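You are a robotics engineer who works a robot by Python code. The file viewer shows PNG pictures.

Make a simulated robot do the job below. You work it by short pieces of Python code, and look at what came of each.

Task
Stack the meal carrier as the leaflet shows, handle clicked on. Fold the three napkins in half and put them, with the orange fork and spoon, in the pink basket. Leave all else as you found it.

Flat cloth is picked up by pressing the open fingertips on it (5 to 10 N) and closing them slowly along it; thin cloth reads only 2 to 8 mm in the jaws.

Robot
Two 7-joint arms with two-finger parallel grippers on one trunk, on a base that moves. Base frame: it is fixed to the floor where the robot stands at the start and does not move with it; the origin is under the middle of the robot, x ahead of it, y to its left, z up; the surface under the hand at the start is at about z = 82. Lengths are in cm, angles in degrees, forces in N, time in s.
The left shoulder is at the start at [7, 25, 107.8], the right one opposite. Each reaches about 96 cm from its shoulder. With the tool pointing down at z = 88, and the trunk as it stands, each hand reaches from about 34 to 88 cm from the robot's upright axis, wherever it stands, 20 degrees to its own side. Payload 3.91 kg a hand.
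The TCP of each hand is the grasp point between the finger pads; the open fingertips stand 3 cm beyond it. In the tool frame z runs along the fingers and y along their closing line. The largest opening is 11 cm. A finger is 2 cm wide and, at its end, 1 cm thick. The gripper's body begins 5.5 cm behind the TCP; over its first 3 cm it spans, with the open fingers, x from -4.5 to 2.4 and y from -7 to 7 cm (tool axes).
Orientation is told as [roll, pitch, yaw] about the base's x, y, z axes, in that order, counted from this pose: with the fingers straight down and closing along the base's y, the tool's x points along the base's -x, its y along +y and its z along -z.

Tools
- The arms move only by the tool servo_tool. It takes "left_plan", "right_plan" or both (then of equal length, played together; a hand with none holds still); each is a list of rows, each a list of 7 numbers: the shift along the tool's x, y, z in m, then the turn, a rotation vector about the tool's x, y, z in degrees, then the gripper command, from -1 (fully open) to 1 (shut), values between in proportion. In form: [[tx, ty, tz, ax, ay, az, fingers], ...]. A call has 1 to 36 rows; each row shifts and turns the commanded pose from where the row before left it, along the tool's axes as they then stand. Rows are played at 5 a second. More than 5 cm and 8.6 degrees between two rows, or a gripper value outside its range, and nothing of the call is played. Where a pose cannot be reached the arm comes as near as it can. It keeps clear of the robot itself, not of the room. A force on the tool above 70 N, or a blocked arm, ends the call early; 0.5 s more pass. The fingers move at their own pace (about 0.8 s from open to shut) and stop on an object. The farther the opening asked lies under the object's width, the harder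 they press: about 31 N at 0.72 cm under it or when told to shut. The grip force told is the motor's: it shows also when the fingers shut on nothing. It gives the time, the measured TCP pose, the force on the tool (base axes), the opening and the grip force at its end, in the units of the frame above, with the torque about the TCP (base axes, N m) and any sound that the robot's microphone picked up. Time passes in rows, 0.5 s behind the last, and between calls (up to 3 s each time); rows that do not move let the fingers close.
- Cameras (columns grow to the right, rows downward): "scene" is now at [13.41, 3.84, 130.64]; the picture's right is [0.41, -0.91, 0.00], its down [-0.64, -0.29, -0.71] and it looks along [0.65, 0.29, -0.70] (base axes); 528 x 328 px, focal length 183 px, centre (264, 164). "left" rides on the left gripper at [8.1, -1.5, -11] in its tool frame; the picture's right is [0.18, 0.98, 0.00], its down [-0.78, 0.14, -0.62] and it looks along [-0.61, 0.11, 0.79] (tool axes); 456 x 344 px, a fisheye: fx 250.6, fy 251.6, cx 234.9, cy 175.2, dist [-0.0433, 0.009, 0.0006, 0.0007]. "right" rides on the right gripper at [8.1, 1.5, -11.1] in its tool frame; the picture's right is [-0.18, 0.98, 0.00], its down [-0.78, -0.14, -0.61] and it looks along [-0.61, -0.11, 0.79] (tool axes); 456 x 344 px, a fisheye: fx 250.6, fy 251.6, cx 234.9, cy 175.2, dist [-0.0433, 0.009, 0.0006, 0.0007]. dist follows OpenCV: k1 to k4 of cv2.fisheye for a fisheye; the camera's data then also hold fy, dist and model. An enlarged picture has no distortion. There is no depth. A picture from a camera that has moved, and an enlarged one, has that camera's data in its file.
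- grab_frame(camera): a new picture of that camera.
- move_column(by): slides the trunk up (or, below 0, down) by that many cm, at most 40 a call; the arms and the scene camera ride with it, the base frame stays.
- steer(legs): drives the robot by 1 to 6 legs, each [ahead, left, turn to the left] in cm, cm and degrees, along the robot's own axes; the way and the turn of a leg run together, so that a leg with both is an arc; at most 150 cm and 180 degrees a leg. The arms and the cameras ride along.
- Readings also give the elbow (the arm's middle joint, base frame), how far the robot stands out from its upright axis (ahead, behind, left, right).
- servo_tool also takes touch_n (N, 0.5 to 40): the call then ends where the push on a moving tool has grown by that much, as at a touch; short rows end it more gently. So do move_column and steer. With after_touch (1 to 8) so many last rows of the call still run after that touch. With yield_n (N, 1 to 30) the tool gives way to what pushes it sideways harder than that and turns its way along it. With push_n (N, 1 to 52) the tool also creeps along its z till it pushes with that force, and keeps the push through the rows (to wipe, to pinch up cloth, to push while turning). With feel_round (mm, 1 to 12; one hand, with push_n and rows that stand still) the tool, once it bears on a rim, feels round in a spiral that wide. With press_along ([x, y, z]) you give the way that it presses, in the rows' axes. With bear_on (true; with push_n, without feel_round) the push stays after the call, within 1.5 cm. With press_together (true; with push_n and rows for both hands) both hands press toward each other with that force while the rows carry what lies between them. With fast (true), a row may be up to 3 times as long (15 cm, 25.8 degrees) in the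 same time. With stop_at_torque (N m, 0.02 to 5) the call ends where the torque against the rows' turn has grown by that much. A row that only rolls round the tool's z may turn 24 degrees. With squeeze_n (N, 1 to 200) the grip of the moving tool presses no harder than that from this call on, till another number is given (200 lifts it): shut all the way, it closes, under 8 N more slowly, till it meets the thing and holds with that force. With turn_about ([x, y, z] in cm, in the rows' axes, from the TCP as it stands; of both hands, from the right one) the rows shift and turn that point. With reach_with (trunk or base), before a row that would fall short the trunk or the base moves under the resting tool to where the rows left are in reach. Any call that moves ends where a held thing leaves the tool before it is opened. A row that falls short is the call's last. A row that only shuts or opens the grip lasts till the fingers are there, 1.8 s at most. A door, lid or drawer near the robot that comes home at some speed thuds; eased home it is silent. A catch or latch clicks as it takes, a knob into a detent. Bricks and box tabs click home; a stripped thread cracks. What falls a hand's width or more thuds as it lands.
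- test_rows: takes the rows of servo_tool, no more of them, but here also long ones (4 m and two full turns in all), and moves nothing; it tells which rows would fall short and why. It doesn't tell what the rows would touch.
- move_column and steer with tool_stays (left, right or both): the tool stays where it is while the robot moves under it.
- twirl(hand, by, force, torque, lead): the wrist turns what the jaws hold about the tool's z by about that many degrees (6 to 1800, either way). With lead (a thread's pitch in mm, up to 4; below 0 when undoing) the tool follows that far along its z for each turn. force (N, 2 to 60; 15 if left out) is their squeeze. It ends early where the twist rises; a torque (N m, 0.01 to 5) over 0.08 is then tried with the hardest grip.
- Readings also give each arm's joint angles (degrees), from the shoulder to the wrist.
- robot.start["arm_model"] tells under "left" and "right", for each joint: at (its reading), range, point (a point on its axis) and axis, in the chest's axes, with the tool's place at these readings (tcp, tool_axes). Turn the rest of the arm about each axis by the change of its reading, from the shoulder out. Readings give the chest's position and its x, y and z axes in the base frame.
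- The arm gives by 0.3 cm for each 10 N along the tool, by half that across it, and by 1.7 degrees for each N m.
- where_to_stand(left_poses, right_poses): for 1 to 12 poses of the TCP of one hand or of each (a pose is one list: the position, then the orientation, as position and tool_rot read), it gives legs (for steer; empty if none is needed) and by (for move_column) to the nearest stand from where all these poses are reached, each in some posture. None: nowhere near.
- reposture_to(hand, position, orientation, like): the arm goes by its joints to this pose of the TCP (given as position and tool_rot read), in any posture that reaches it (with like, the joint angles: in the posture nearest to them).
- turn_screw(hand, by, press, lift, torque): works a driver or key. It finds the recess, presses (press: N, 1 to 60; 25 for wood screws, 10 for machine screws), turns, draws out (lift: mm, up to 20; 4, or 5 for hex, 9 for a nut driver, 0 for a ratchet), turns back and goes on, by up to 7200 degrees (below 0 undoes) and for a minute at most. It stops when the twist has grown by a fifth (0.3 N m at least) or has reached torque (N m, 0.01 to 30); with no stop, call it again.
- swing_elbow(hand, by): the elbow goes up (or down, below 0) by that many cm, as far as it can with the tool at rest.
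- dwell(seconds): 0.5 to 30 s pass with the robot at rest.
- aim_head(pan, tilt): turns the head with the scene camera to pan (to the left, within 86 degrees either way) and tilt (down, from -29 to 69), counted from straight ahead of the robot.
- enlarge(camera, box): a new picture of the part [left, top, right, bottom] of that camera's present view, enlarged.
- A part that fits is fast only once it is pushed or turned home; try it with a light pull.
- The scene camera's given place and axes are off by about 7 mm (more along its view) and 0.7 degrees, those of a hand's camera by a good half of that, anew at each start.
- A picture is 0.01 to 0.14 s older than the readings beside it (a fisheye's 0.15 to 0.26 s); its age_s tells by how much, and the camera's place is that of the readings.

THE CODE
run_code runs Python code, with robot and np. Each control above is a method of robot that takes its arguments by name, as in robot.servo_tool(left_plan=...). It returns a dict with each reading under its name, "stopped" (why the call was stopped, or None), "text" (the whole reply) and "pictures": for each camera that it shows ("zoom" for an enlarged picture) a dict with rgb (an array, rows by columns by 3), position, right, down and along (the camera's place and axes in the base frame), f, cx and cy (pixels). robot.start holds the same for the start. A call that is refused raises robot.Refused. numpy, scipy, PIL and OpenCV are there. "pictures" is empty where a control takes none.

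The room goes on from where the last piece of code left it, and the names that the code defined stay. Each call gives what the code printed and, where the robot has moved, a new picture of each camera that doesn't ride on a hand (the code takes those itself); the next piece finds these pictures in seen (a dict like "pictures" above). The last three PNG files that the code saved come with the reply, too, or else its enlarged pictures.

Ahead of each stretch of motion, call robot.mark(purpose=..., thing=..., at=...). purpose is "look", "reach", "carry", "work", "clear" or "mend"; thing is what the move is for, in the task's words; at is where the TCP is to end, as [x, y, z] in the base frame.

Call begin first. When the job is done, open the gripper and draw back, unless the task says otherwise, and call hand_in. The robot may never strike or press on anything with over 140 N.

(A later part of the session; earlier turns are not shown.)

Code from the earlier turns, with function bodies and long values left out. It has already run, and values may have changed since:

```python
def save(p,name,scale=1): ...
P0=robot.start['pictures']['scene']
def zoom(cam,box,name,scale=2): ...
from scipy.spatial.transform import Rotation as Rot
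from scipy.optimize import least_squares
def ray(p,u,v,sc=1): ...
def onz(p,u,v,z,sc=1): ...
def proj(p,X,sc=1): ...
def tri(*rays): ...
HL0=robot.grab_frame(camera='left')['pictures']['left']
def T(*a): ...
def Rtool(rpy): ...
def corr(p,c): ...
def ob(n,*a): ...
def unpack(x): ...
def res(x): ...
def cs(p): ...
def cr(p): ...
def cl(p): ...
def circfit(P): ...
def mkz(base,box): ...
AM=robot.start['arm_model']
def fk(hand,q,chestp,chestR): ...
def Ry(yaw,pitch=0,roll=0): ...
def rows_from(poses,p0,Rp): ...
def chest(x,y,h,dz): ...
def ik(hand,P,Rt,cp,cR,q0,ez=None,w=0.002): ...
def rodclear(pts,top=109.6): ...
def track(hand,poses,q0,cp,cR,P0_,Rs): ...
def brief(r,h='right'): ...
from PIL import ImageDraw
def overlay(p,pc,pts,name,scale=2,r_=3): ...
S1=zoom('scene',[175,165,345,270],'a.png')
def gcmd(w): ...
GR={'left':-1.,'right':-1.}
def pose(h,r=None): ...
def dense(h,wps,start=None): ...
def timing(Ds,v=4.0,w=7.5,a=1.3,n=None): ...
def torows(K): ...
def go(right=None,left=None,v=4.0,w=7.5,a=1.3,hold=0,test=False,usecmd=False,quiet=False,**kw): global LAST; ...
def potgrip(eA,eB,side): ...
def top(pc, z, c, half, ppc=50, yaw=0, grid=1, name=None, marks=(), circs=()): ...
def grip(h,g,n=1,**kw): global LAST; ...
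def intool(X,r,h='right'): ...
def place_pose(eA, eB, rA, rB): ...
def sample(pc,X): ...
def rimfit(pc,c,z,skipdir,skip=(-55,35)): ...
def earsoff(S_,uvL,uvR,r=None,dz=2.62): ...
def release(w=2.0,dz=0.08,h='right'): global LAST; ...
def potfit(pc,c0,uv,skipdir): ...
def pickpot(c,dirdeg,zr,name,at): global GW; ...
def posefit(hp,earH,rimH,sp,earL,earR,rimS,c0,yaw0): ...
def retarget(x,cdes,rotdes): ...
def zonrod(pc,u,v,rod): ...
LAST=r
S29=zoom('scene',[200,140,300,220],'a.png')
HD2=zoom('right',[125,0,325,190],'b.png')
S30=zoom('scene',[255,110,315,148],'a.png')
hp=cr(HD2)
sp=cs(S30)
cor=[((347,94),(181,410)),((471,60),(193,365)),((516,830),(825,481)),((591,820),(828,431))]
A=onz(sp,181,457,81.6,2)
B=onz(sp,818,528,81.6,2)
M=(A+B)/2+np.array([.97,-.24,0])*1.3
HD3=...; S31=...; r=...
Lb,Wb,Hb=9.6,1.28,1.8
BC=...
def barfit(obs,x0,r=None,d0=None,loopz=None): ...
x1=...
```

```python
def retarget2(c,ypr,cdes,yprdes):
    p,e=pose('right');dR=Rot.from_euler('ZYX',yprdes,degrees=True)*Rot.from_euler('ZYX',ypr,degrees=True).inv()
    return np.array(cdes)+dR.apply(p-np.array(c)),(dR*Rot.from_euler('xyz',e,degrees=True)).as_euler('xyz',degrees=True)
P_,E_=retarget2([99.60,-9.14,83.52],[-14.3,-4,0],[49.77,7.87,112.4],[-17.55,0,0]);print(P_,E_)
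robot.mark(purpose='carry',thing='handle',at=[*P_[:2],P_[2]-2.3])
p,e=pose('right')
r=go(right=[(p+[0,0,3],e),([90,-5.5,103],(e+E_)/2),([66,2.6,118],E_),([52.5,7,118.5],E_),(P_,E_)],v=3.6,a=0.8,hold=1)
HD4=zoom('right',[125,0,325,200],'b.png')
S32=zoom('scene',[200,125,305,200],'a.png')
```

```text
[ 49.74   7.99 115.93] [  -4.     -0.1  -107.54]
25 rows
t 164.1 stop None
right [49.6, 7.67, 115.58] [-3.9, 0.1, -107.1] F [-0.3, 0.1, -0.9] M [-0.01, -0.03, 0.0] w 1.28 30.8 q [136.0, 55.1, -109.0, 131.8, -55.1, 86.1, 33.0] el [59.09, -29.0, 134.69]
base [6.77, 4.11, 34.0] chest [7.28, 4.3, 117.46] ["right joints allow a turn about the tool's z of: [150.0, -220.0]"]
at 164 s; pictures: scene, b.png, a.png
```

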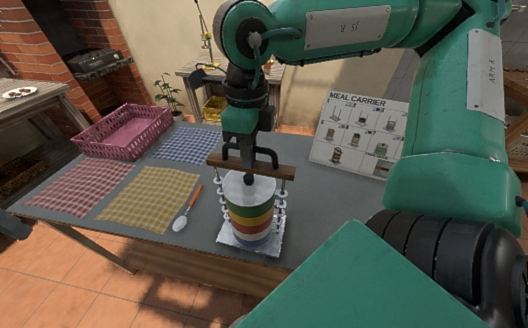

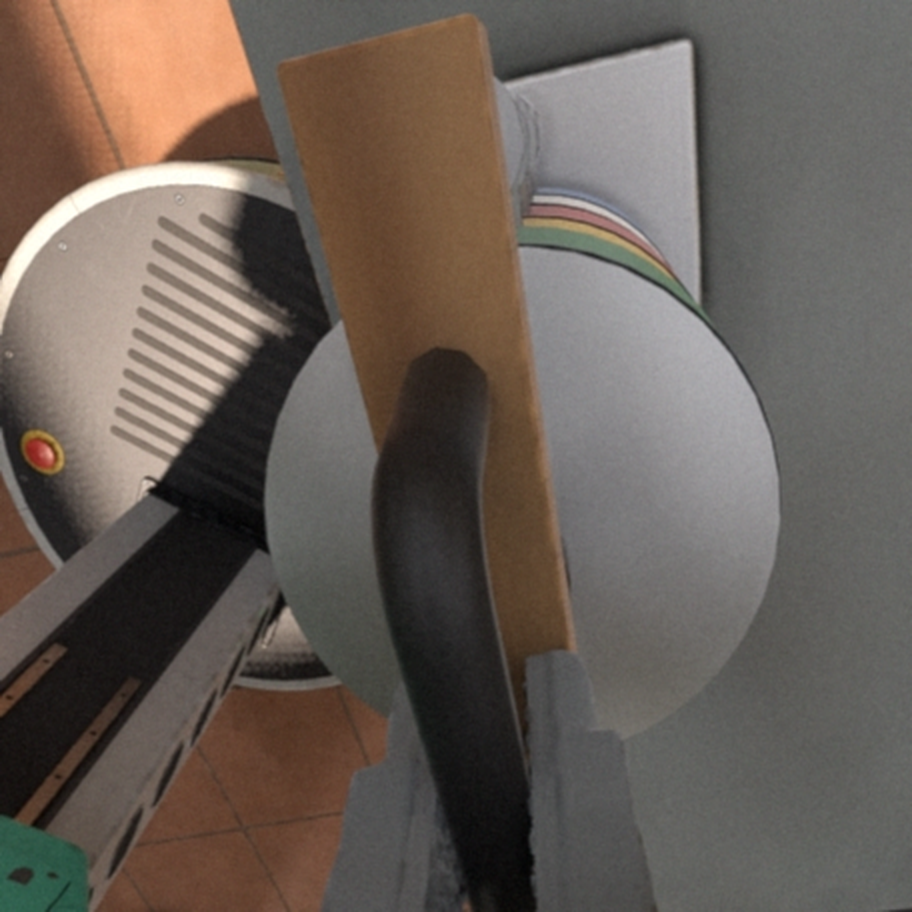

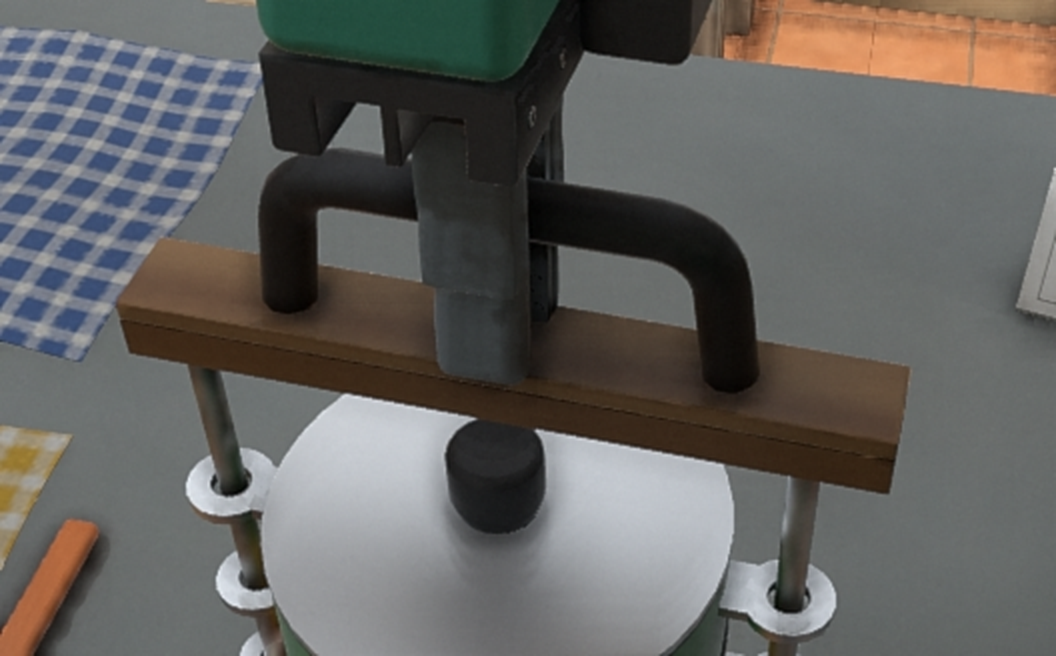

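```python
obs=[('h',cr(HD4),'TLn',278,64),('h',cr(HD4),'TLf',476,13)]+[('s',cs(S32),k,u,v) for k,u,v in(('TLn',117,304),('TLf',162,238),('TRn',897,444),('TRf',910,367),('BLn',130,353),('BRn',889,494))]
x4=barfit(obs,[49.7,7.7,112,-17.3,0,0])
x5=barfit(obs,[49.7,7.7,112,-17.3,0,0],loopz=4.0)
x6=barfit(obs[2:],[49.7,7.7,112,-17.3,0,0],d0=np.zeros(3))
tp=[onz(cs(S29),237,204,109.5,2),onz(cs(S29),809,311,109.5,2)];print('tips',tp,(tp[0]+tp[1])/2,np.degrees(np.arctan2(*(tp[0]-tp[1])[1::-1]))-90,np.linalg.norm(tp[0]-tp[1]))
for z_ in(105.2,105.35):
    print('lid hand',circfit([onz(cr(HD4),u,v,z_,2) for u,v in[(265,500),(285,400),(335,328),(530,246),(640,270),(720,340),(779,500),(755,625),(690,700),(300,630),(370,703)]]))
    print('lid scene',circfit([onz(cs(S29),u,v,z_,2) for u,v in[(297,385),(340,275),(430,218),(530,203),(660,243),(741,360),(690,480),(500,551),(360,500)]]))
print('plate FL hand',onz(cr(HD4),691,40,82.75,2))
print('ears now',onz(cs(S32),232,483,104.1,2),onz(cs(S32),789,597,104.1,2),'before',onz(cs(S29),268,336,104.1,2),onz(cs(S29),793,440,104.1,2))
```

```text
c [ 49.69   7.55 112.06] yaw,pitch,roll [-17.1    0.62   0.27] d [-0.17 -0.28 -0.04] res [ 0.1  0.2 -0.1 -0.1 -0.3 -0.7 -0.  -0.4  0.2 -0.2 -0.1 -0.5  0.7  1.  -0.7  0.7 -0.8 -1.4 -0.2]
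c [ 49.64   7.56 112.12] yaw,pitch,roll [-17.42  -0.32  -0.06] d [-0.17 -0.27 -0.04] res [ 0.1 -0.1 -0.2  0.2 -0.5 -0.3 -0.1 -0.7 -0.1  0.1  0.1 -0.8  1.   0.9 -0.7  0.7 -0.9 -1.4 -0.2  0.   0.3]
c [ 49.56   7.24 111.97] yaw,pitch,roll [-16.69   0.49   0.7 ] d [ 0. -0. -0.] res [-0.2 -0.5 -0.2 -0.5  0.6 -0.1 -0.1 -0.3  0.6  1.  -0.6  0.5  0.  -0.  -0. ]
tips [array([ 52.22,  15.48, 109.5 ]), array([ 47.34,   0.07, 109.5 ])] [ 49.78   7.77 109.5 ] -17.573357235574065 16.160551896415537
lid hand (array([49.6 ,  7.93]), np.float64(6.444781505861315))
lid scene (array([49.75,  7.88]), np.float64(6.395874993564166))
lid hand (array([49.64,  7.98]), np.float64(6.398747661598014))
lid scene (array([49.62,  7.87]), np.float64(6.367639278229044))
plate FL hand [59.27 15.33 82.75]
ears now [ 52.03  15.45 104.1 ] [ 47.12   0.13 104.1 ] before [ 51.96  15.51 104.1 ] [ 47.16   0.11 104.1 ]
at 164 s; pictures: none, as the robot has not moved
```

```python
E_=[-3.9,0.1,-107.55]
r=go(right=[([49.77,8.09,115.4],E_),([49.77,8.09,115.0],E_),([49.77,8.09,113.3],E_)],v=0.25,a=0.25,touch_n=4)
HD5=zoom('right',[125,0,325,200],'b.png')
S33=zoom('scene',[200,125,305,200],'a.png')
```

```text
12 rows
t 166.8 stop stopped in row 11 (right hand): the force on the tool changed by as much as was asked; the commanded pose now lies on the row's line, as far along as the tool got
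right [49.78, 8.11, 113.83] [-3.9, 0.1, -107.6] F [0.2, 0.4, 0.7] M [0.03, -0.05, 0.0] w 1.28 31.2 q [134.0, 54.7, -109.8, 132.5, -57.6, 84.3, 34.2] el [59.57, -28.49, 134.09]
base [6.77, 4.11, 34.0] chest [7.29, 4.31, 117.46] ["right joints allow a turn about the tool's z of: [150.0, -210.0]", "stopped in row 11 (right hand): the force on the tool changed by as much as was asked; the commanded pose now lies on the row's line, as far along as the tool got"]
at 167 s; pictures: scene, b.png, a.png
```

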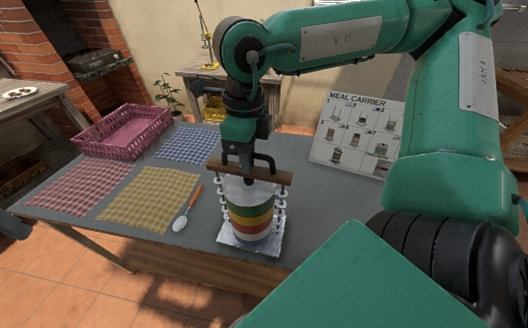

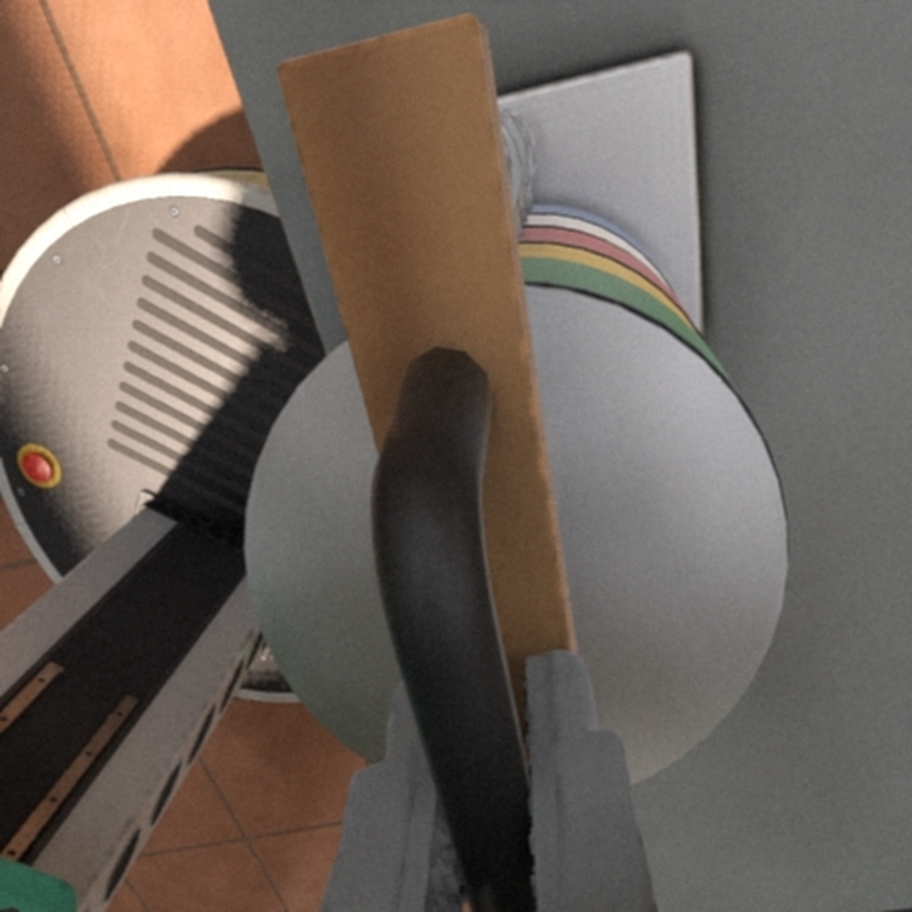

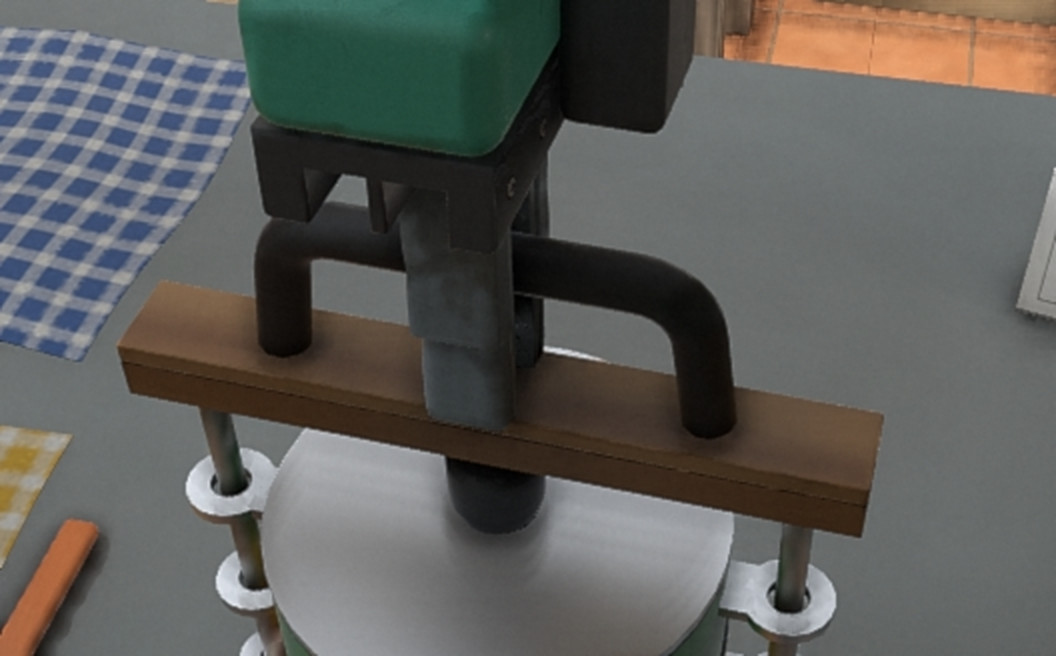

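```python
robot.mark(purpose='work',thing='handle',at=[49.78,8.1,113.4])
p,e=pose('right');dn=Rtool(e).T@np.array([0,0,-1.])
r=robot.servo_tool(right_plan=[[0,0,0,0,0,0,1]]*8,push_n=25,press_along=[float(x) for x in dn]);LAST=r;brief(r)
S34=zoom('scene',[200,125,305,200],'a.png')
```

```text
t 168.8 stop None
right [49.77, 8.16, 113.7] [-3.8, 0.3, -107.7] F [1.3, -1.6, 24.8] M [-0.04, -0.01, -0.01] w 1.28 30.8 q [133.5, 54.8, -109.8, 132.5, -58.1, 84.2, 34.2] el [59.72, -28.4, 134.0]
base [6.77, 4.11, 34.0] chest [7.12, 4.26, 117.51] ["right joints allow a turn about the tool's z of: [150.0, -210.0]", 'heard: snap']
at 169 s; pictures: scene, a.png
```

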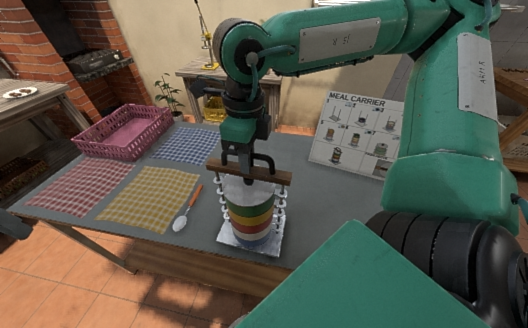

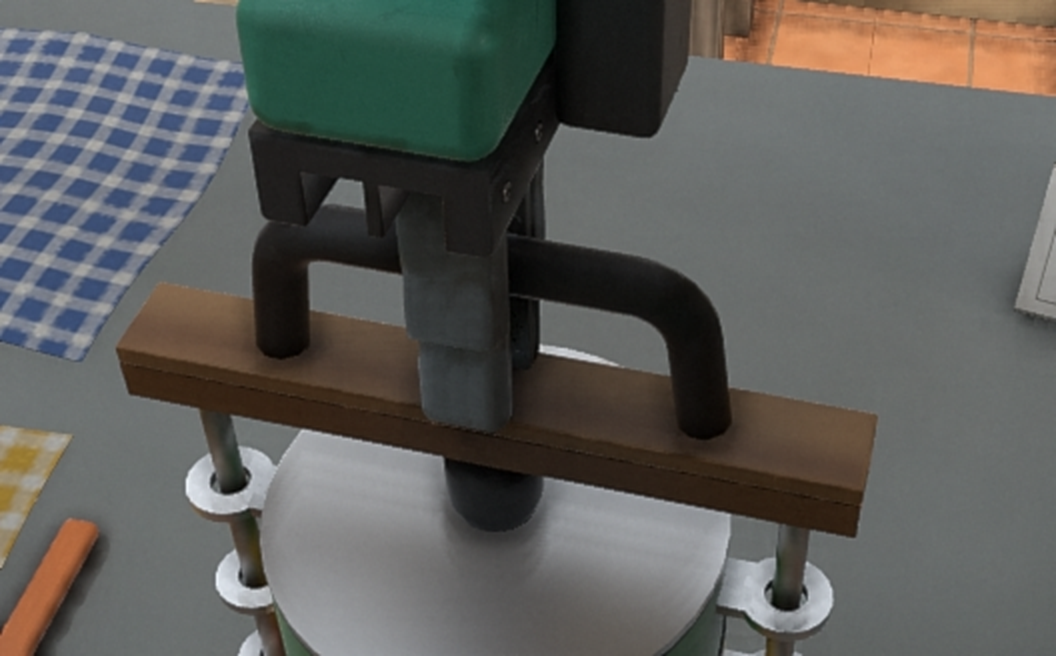

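```python
up=-dn
def nudge(dz,hold=2,**kw):
    global LAST
    LAST=robot.servo_tool(right_plan=[[*(up*dz/100).tolist(),0,0,0,1]]+[[0,0,0,0,0,0,1]]*hold,**kw);brief(LAST);return LAST
r=nudge(0.3)
```

```text
t 169.4 stop None
right [49.77, 8.16, 113.7] [-3.8, 0.3, -107.7] F [0.8, -0.6, 18.3] M [-0.02, -0.06, 0.0] w 1.28 31.0 q [133.4, 54.8, -109.5, 132.6, -58.1, 84.3, 34.3] el [59.81, -28.39, 133.89]
base [6.77, 4.11, 34.0] chest [7.17, 4.29, 117.5] ["right joints allow a turn about the tool's z of: [150.0, -210.0]"]
at 169 s; pictures: scene
```

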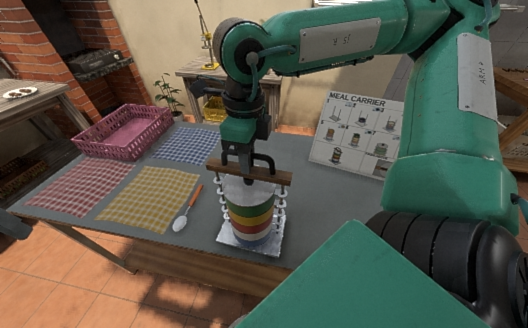

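```python
LAST=robot.servo_tool(right_plan=[[*(up*0.28/100).tolist(),0,0,0,1]]*4+[[0,0,0,0,0,0,1]]*3);brief(LAST)
S35=zoom('scene',[200,125,305,200],'a.png')
```

```text
t 170.9 stop None
right [49.78, 8.15, 113.71] [-3.9, 0.1, -107.7] F [-1.2, 2.5, -12.1] M [0.07, -0.13, -0.01] w 1.28 31.0 q [133.4, 54.8, -109.2, 132.7, -57.9, 84.5, 34.5] el [59.81, -28.39, 133.89]
base [6.77, 4.11, 34.0] chest [7.35, 4.36, 117.47] ["right joints allow a turn about the tool's z of: [150.0, -210.0]"]
at 171 s; pictures: scene, a.png
```

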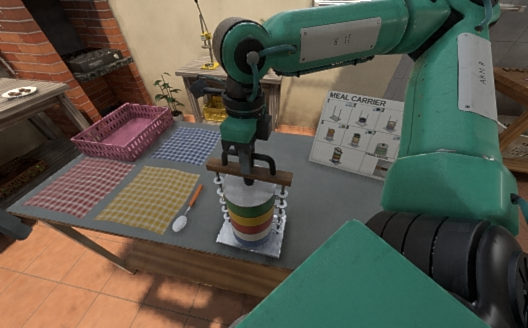

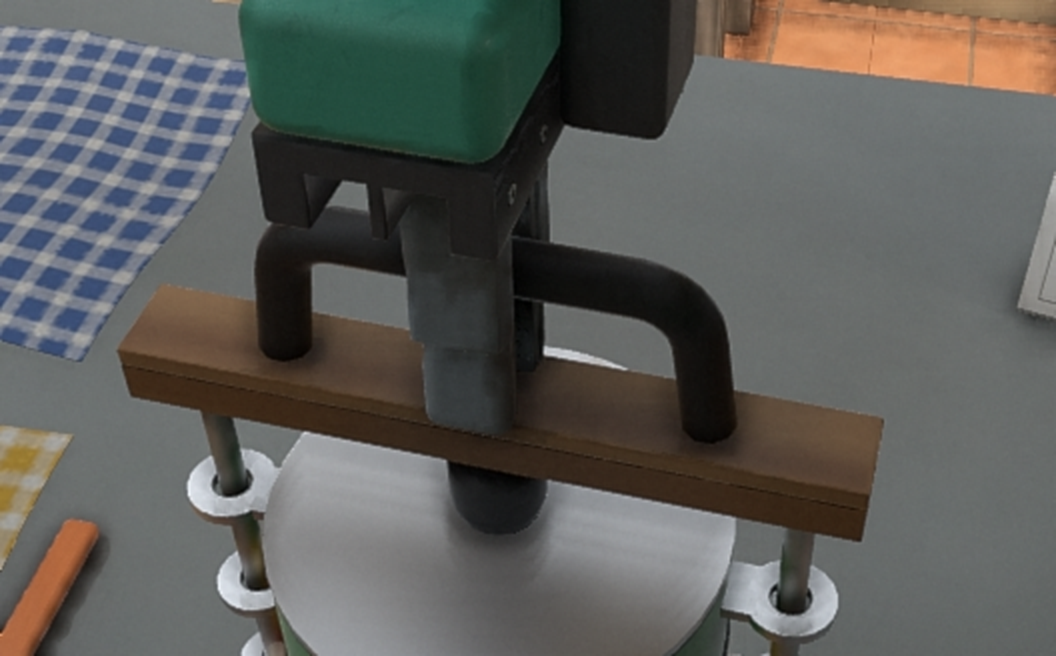

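```python
robot.mark(purpose='clear',thing='handle',at=[49.8,8.1,121])
g=gcmd(5)
LAST=robot.servo_tool(right_plan=[[*(dn*0.4/100).tolist(),0,0,0,1],[0,0,0,0,0,0,1],[0,0,0,0,0,0,g],[0,0,0,0,0,0,g]]);GR['right']=g;brief(LAST)
r=go(right=[([49.9,8.1,121],[0,0,-107.5])])
S36=zoom('scene',[195,130,315,265],'a.png')
S37=zoom('scene',[60,95,180,170],'b.png')
S38=zoom('scene',[10,115,230,250],'c.png')
```

```text
t 172.0 stop None
right [49.82, 8.08, 113.73] [-3.9, 0.1, -107.7] F [-0.3, 0.2, 0.2] M [-0.03, -0.04, 0.0] w 4.98 0.0 q [133.2, 54.9, -109.2, 132.6, -57.9, 84.6, 34.4] el [59.81, -28.39, 133.89]
base [6.77, 4.1, 34.0] chest [7.31, 4.31, 117.49] ["right joints allow a turn about the tool's z of: [150.0, -210.0]"]
5 rows
t 173.4 stop None
right [49.81, 8.07, 121.0] [-0.1, 0.1, -107.6] F [-0.3, -0.1, -0.1] M [0.01, -0.04, 0.0] w 4.98 0.1 q [139.9, 52.2, -105.1, 127.1, -51.4, 92.6, 33.6] el [58.12, -28.12, 137.09]
base [6.77, 4.11, 34.0] chest [7.29, 4.31, 117.49] ["right joints allow a turn about the tool's z of: [150.0, -220.0]"]
at 173 s; pictures: scene, a.png, b.png, c.png
```

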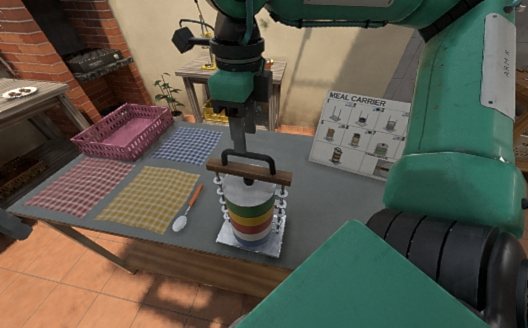

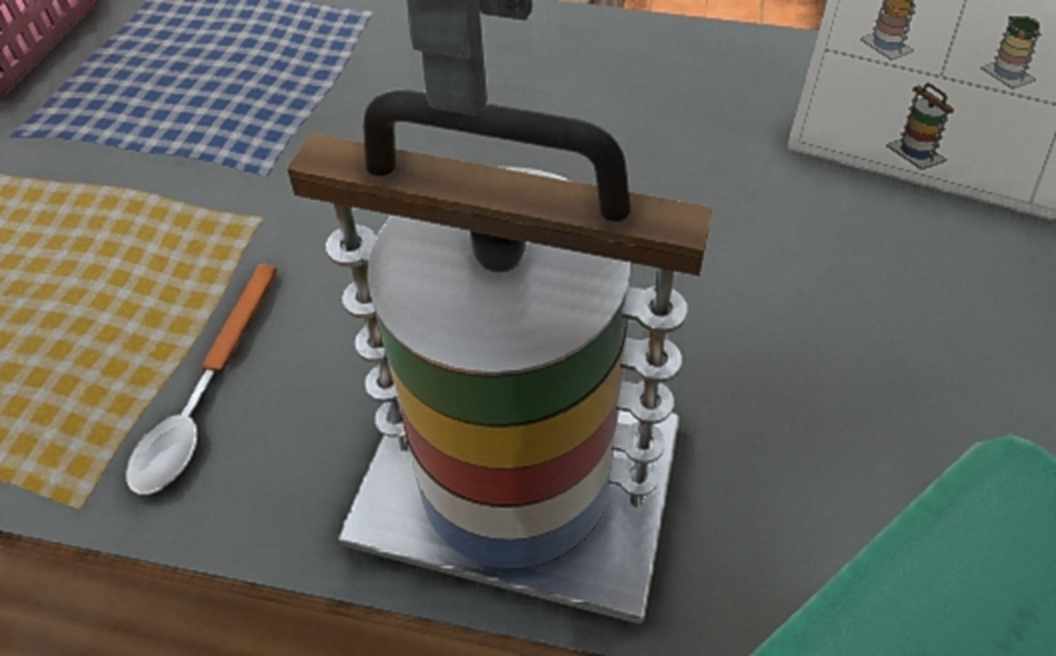

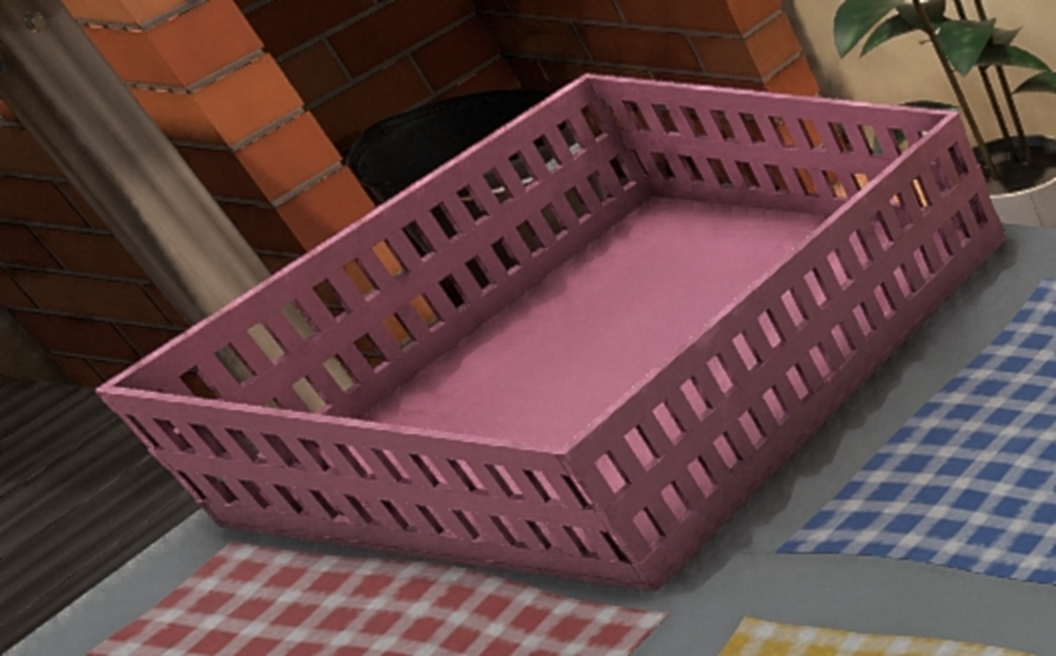

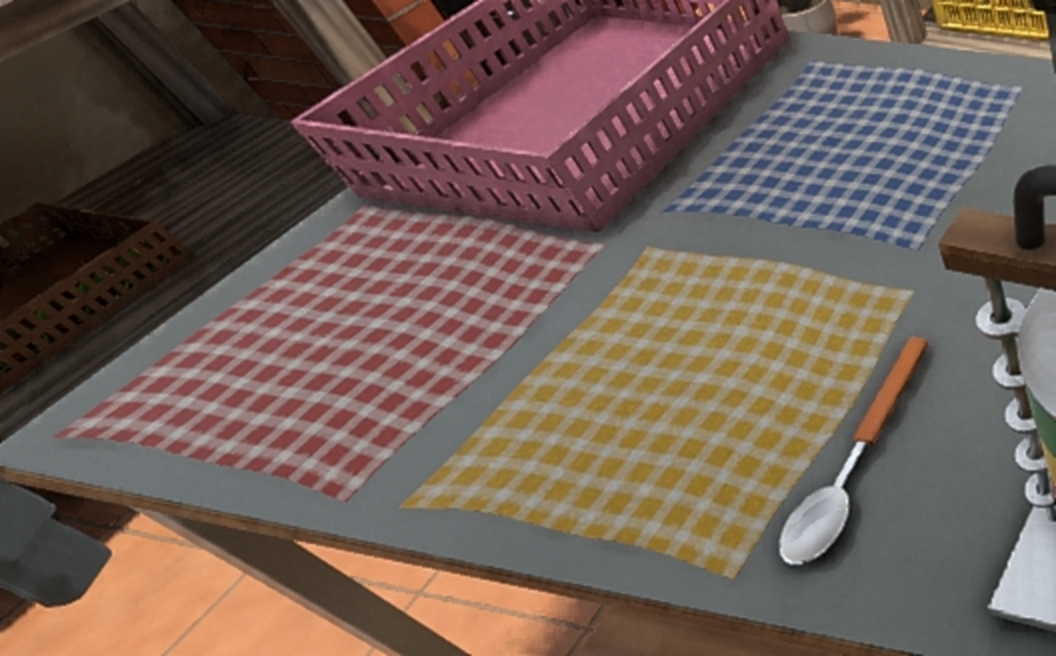

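```python
fe=[onz(cs(S38),u,v,81.6,2) for u,v in((0,467),(500,565),(950,655))]+[onz(cs(S1),0,605,81.6,2),onz(cs(S1),550,655,81.6,2)]
print(fe);dd=fe[0]-fe[-1];TH=np.degrees(np.arctan2(dd[1],dd[0]))-90;print('table yaw',TH)
Uv=np.array([np.cos(np.radians(TH)),np.sin(np.radians(TH)),0]);Wv=np.array([-Uv[1],Uv[0],0])
def uw(X): X=np.array(X,float);return np.r_[X[:2]@Uv[:2],X[:2]@Wv[:2],X[2:]]
def XY(u,w,z): return u*Uv+w*Wv+np.array([0,0,z])
print('front',[uw(f) for f in fe])
sp=cs(S38)
for n,pts in dict(yellow=[(735,578),(913,291),(647,246),(400,507)],red=[(345,501),(605,244),(358,208),(54,436)],blue=[(920,249),(1022,87),(807,62),(662,211)]).items():
    print(n,[uw(onz(sp,u,v,81.7,2))[:2] for u,v in pts])
print('left edge',[uw(onz(sp,u,v,81.6,2)) for u,v in((0,445),(345,187))],'back',[uw(onz(sp,u,v,81.6,2)) for u,v in((800,32),(1050,50))])
sp=cs(S37)
bb=[onz(sp,u,v,81.6,2) for u,v in((657,589),(1006,240),(219,523))];print('basket bottom',[uw(b) for b in bb])
zt=[zonrod(sp,566,456,bb[0][:2]),zonrod(sp,959,110,bb[1][:2]),zonrod(sp,96,390,bb[2][:2])];print(zt)
print('top',[uw(onz(sp,u,v,np.mean(zt),2)) for u,v in((566,456),(959,110),(585,73),(96,390))])
print('floor corner',[uw(onz(sp,656,198,z_,2)) for z_ in(81.8,82.1,82.4)])
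print('spoon',[uw(onz(cs(S38),u,v,82.8,2)) for u,v in((917,340),(866,437),(795,563))])
print('fork',uw([58.56,-52.03,82.8]),uw([49.5,-49.6,82.8]),uw([40.3,-47.8,82.3]),'carrier',uw([49.8,7.85,0]),'base',uw([6.77,4.11,0]))
brief(LAST,'both')
```

```text
[array([61.41, 92.96, 81.6 ]), array([51.5 , 52.69, 81.6 ]), array([43.72, 21.53, 81.6 ]), array([44.34, 25.23, 81.6 ]), array([37.88,  0.28, 81.6 ])]
table yaw -14.244915832596249
front [array([ 36.65, 105.21,  81.6 ]), array([36.95, 63.74, 81.6 ]), array([37.08, 31.62, 81.6 ]), array([36.77, 35.36, 81.6 ]), array([36.65,  9.59, 81.6 ])]
yellow [array([39.04, 47.63]), array([65.36, 46.99]), array([65.98, 73.34]), array([39.32, 73.78])]
red [array([38.99, 77.99]), array([65.48, 77.29]), array([ 65.38, 103.73]), array([ 39.48, 104.11])]
blue [array([70.33, 48.58]), array([96.59, 48.17]), array([96.62, 74.43]), array([70.49, 74.95])]
left edge [array([ 38.13, 107.35,  81.6 ]), array([ 67.83, 107.78,  81.6 ])] back [array([102.62,  78.73,  81.6 ]), array([104.61,  47.56,  81.6 ])]
basket bottom [array([66.96, 79.12, 81.6 ]), array([100.81,  78.99,  81.6 ]), array([ 67.07, 105.48,  81.6 ])]
[np.float64(90.4), np.float64(90.82), np.float64(90.46)]
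top [array([66.8 , 78.89, 90.56]), array([101.37,  79.21,  90.56]), array([101.26, 105.49,  90.56]), array([ 66.94, 105.32,  90.56])]
floor corner [array([100.84, 104.86,  81.8 ]), array([100.42, 104.37,  82.1 ]), array([ 99.99, 103.88,  82.4 ])]
spoon [array([59.52, 43.69, 82.8 ]), array([50.21, 43.51, 82.8 ]), array([40.33, 43.62, 82.8 ])]
fork [ 69.56 -36.02  82.8 ] [ 60.18 -35.89  82.8 ] [ 50.82 -36.41  82.3 ] carrier [46.34 19.86  0.  ] base [5.55 5.65 0.  ]
t 173.4 stop None
left [37.15, 51.99, 111.35] [-0.2, -0.1, 9.9] F [0.4, -0.3, 0.1] M [0.05, 0.04, -0.01] w 11.01 0.0 q [-37.0, 142.2, 41.6, 112.1, 125.0, -69.1, 25.7] el [2.59, 59.79, 142.48]
right [49.81, 8.07, 121.0] [-0.1, 0.1, -107.6] F [-0.3, -0.1, -0.1] M [0.01, -0.04, 0.0] w 4.98 0.1 q [139.9, 52.2, -105.1, 127.1, -51.4, 92.6, 33.6] el [58.12, -28.12, 137.09]
base [6.77, 4.11, 34.0] chest [7.29, 4.31, 117.49] ["right joints allow a turn about the tool's z of: [150.0, -220.0]"]
at 173 s; pictures: none, as the robot has not moved
```

```python
X,e_=tri(ray(cl(HL0),637,205,2),ray(cs(P0),192,204,1));print('shelf corner',uw(X),e_)
print('shelf edge',[uw(onz(cl(HL0),u,v,X[2],2)) for u,v in((250,58),(450,122))])
# gripper back box, lower corner
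p,e=np.array([49.78,8.11,113.83]),[-3.9,0.1,-107.6];Rt=Rtool(e);o,d=ray(cs(S33),660,131,2);o=Rt.T@(o-p);d=Rt.T@d;print('box corner',o+d*(-4.5-o[0])/d[0])
def stance(u,w,th,dz=9.8):
    b=XY(u,w,0);return np.array([b[0],b[1],107.74+dz]),Rot.from_euler('z',TH+th,degrees=True).as_matrix()
qL=np.array([90,30,-95,60,90,-80,40.]);qR=np.array([90,30,-100,60,-85,80,-130.])
def chk(sname,stn,items):
    cp_,cR_=stance(*stn);print(sname,stn)
    for n,uL,uR,w,z in items:
        o=[]
        for h,u,q in(('left',uL,qL),('right',uR,qR)):
            q,e,pts=ik(h,XY(u,w,z),Ry(TH),cp_,cR_,q);o.append((q.round(0).astype(int).tolist(),round(e,2),uw(pts[3]).round(0).tolist()))
        print('  ',n,*o)
chk('blue',(7,63.5,-25),[('pick',94.3,72.7,61.5,84.6),('up',94.3,72.7,61.5,106)])
chk('basket',(7,94.5,-25),[('hi',93,71.4,101,106),('hi',93,71.4,83,106),('lo',93,71.4,88.5,85.3),('lo',93,71.4,96,85.3),('red',62.7,41.5,90.8,84.6),('yel',63.3,41.5,60.4,84.6)])
```

```text
shelf corner [39.2  99.44  8.06] [0.32, 0.32]
shelf edge [array([40.74,  7.03,  8.06]), array([40.23, 53.28,  8.06])]
box corner [-4.5  -0.12 -4.83]
blue (7, 63.5, -25)
   pick ([80, 22, -94, 30, 93, -78, 33], np.float64(0.0), [63.0, 80.0, 111.0]) ([75, -23, -90, 40, -103, 82, -141], np.float64(1.53), [41.0, 39.0, 108.0])
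   up ([97, 25, -94, 36, 94, -95, 36], np.float64(0.0), [63.0, 82.0, 122.0]) ([98, -23, -90, 42, -83, 92, -140], np.float64(1.02), [42.0, 39.0, 122.0])
basket (7, 94.5, -25)
   hi ([98, 39, -94, 51, 94, -94, 38], np.float64(0.0), [63.0, 122.0, 122.0]) ([98, -23, -90, 52, -82, 87, -130], np.float64(4.95), [42.0, 70.0, 123.0])
   hi ([96, 10, -93, 20, 94, -95, 35], np.float64(0.0), [62.0, 102.0, 122.0]) ([99, -11, -93, 52, -80, 91, -141], np.float64(0.0), [41.0, 61.0, 124.0])
   lo ([81, 19, -95, 31, 92, -79, 37], np.float64(0.0), [63.0, 109.0, 111.0]) ([82, -20, -102, 44, -89, 78, -141], np.float64(0.0), [42.0, 67.0, 112.0])
   lo ([81, 31, -96, 43, 92, -78, 38], np.float64(0.0), [63.0, 116.0, 112.0]) ([75, -23, -90, 45, -104, 82, -136], np.float64(2.42), [41.0, 70.0, 108.0])
   red ([80, 46, -100, 110, 78, -77, 91], np.float64(0.0), [61.0, 127.0, 113.0]) ([80, -1, -105, 111, -104, 80, -91], np.float64(0.0), [39.0, 54.0, 110.0])
   yel ([81, 1, -98, 61, 86, -78, 86], np.float64(0.0), [59.0, 96.0, 111.0]) ([85, 42, -108, 119, -104, 74, -126], np.float64(0.0), [19.0, 33.0, 114.0])
at 173 s; pictures: none, as the robot has not moved
```

```python
def margin(h,P,Rt,cp_,cR_,q):
    q,e,pts=ik(h,P,Rt,cp_,cR_,q);lo,hi=np.array(AM[h]['range']).T
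    return e,q[1]-lo[1],q[3]
for th in(-24,-20,-16):
  for wb in(61,64,67,70):
    cp_,cR_=stance(9,wb,th)
    print('blue',th,wb,np.round(margin('left',XY(94.2,61.5,84.6),Ry(TH),cp_,cR_,qL),1),np.round(margin('right',XY(72.7,61.5,84.6),Ry(TH),cp_,cR_,qR),1))
  for wb in(92,95,98):
    cp_,cR_=stance(9,wb,th)
    print('bask',th,wb,[np.round(margin('left',XY(93,w,z),Ry(TH),cp_,cR_,qL),0).tolist() for w,z in((83,96),(96,85.3))],[np.round(margin('right',XY(71.4,w,z),Ry(TH),cp_,cR_,qR),0).tolist() for w,z in((83,96),(96,85.3))],'yel',np.round(margin('left',XY(63.3,60.4,84.6),Ry(TH),cp_,cR_,qL),0))
```

```text
blue -24 61 [ 0.  51.7 43.1] [ 0.9  0.  43.3]
blue -24 64 [ 0.  47.4 38.9] [ 0.   1.2 43.2]
blue -24 67 [ 0.  42.6 33.4] [ 0.   5.3 47.2]
blue -24 70 [ 0.  36.8 25.5] [ 0.   9.1 50.4]
bask -24 92 [[0.0, 43.0, 40.0], [0.0, 58.0, 52.0]] [[0.0, 13.0, 60.0], [2.0, 0.0, 49.0]] yel [ 0. 27. 69.]
bask -24 95 [[0.0, 37.0, 33.0], [0.0, 55.0, 49.0]] [[0.0, 17.0, 62.0], [0.0, 0.0, 45.0]] yel [ 0. 22. 62.]
bask -24 98 [[0.0, 30.0, 22.0], [0.0, 51.0, 46.0]] [[0.0, 20.0, 64.0], [0.0, 3.0, 48.0]] yel [ 0. 17. 54.]
blue -20 61 [ 0.  43.2 34.5] [ 0.   3.5 45.7]
blue -20 64 [ 0.  38.1 28.5] [ 0.   7.7 50.1]
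blue -20 67 [ 0.  31.5 19.1] [ 0.  11.7 53.6]
blue -20 70 [ 0.5 23.2  6.1] [ 0.  15.4 56.5]
bask -20 92 [[0.0, 33.0, 29.0], [0.0, 51.0, 45.0]] [[0.0, 19.0, 65.0], [0.0, 0.0, 45.0]] yel [ 0. 21. 64.]
bask -20 95 [[0.0, 25.0, 16.0], [0.0, 47.0, 42.0]] [[0.0, 23.0, 67.0], [0.0, 5.0, 50.0]] yel [ 0. 16. 57.]
bask -20 98 [[1.0, 18.0, 6.0], [0.0, 42.0, 37.0]] [[0.0, 26.0, 69.0], [0.0, 9.0, 54.0]] yel [ 0. 10. 47.]
blue -16 61 [ 0.  32.5 21.2] [ 0.   9.8 52.3]
blue -16 64 [ 0.2 23.2  6.3] [ 0.  13.9 56.2]
blue -16 67 [ 1. 21.  6.] [ 0.  17.8 59.4]
blue -16 70 [ 2. 19.  6.] [ 0.  21.4 62.1]
bask -16 92 [[0.0, 18.0, 6.0], [0.0, 43.0, 37.0]] [[0.0, 25.0, 70.0], [0.0, 7.0, 52.0]] yel [ 0. 15. 59.]
bask -16 95 [[1.0, 16.0, 6.0], [0.0, 38.0, 33.0]] [[0.0, 29.0, 72.0], [0.0, 11.0, 56.0]] yel [ 0. 10. 51.]
bask -16 98 [[2.0, 14.0, 6.0], [0.0, 33.0, 26.0]] [[0.0, 32.0, 74.0], [0.0, 15.0, 60.0]] yel [ 0.  3. 40.]
at 173 s; pictures: none, as the robot has not moved
```

```python
def leg_to(u,w,th):
    x,y,h=LAST['robot x, y, heading'];t=XY(u,w,0)[:2]-[x,y];phi=TH+th-h
    c=np.linalg.norm(t);L=c*(np.radians(phi/2)/np.sin(np.radians(phi/2)) if abs(phi)>.01 else 1)
    a=np.arctan2(t[1],t[0])-np.radians(h+phi/2)
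    return [float(L*np.cos(a)),float(L*np.sin(a)),float(phi)]
lg=leg_to(8.0,63,-21);print(lg)
robot.mark(purpose='reach',thing='blue napkin',at=list(XY(72.7,61.5,84.7)))
r=robot.steer(legs=[lg]);LAST=r;brief(r,'both');print(uw([*r['robot x, y, heading'][:2],0]),r['robot x, y, heading'][2]-TH)
r=robot.aim_head(pan=26,tilt=45);LAST=r
N1=zoom('scene',[110,70,400,290],'a.png')
```

```text
[16.897704217545694, 58.66592554762706, -69.24491583259625]
t 176.7 stop None
left [79.01, 46.74, 111.33] [-0.2, -0.1, -60.5] F [0.0, 0.1, -0.2] M [-0.01, -0.01, -0.01] w 11.01 0.2 q [-36.9, 142.2, 41.6, 112.2, 125.1, -69.1, 25.7] el [74.61, 81.82, 142.51]
right [41.99, 20.04, 121.05] [0.0, 0.0, -178.0] F [0.7, 0.5, 0.7] M [-0.07, 0.09, -0.01] w 4.98 0.1 q [140.0, 52.1, -105.1, 127.1, -51.4, 92.6, 33.6] el [10.58, -0.1, 137.09]
base [23.63, 59.1, -36.5] chest [24.11, 58.81, 117.48] ['cut short: leg 1']
[ 8.36 63.1   0.  ] -22.25508416740375
at 178 s; pictures: scene, a.png
```

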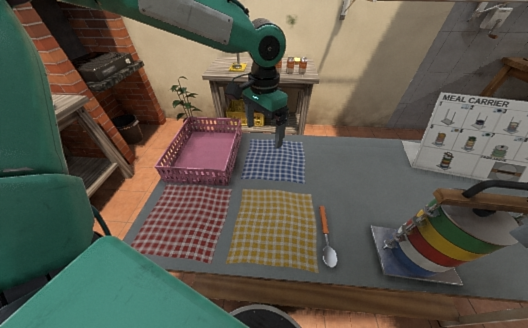

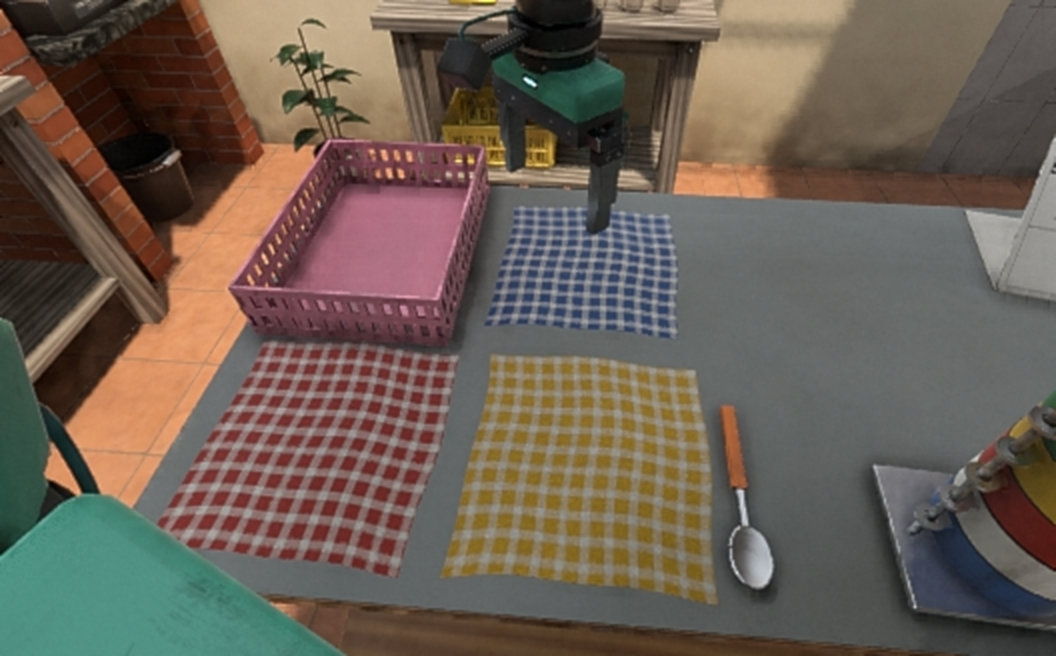

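```python
N2=zoom('scene',[120,110,345,285],'a.png')
def topuw(pc,z,u0,w0,half,ppc=14,name='a.png',step=5):
    f,a,im=top(pc,z,XY(u0,w0,0),half,ppc,TH);hx,hy=(half,half) if np.isscalar(half) else half
    d=ImageDraw.Draw(im)
    for u in np.arange(np.ceil((u0-hx)/step)*step,u0+hx,step):
        v=(hx-(u-u0))*ppc;d.text((2,v-5),'%g'%u,fill=(255,255,0))
        for w in np.arange(np.ceil((w0-hy)/step)*step,w0+hy,step):
            x=(hy-(w-w0))*ppc;d.line([x-2,v,x+2,v],fill=(0,255,255));d.line([x,v-2,x,v+2],fill=(0,255,255))
    for w in np.arange(np.ceil((w0-hy)/step)*step,w0+hy,step): d.text(((hy-(w-w0))*ppc-6,2),'%g'%w,fill=(255,255,0))
    im.save(name);return lambda x,v:np.array([u0+hx-v/ppc,w0+hy-x/ppc])
f=topuw(cs(N2),81.7,70,75,(36,36),14,'b.png')
NL=zoom('left',[60,0,400,300],'c.png')
```

```text
at 178 s; pictures: a.png, b.png, c.png
```

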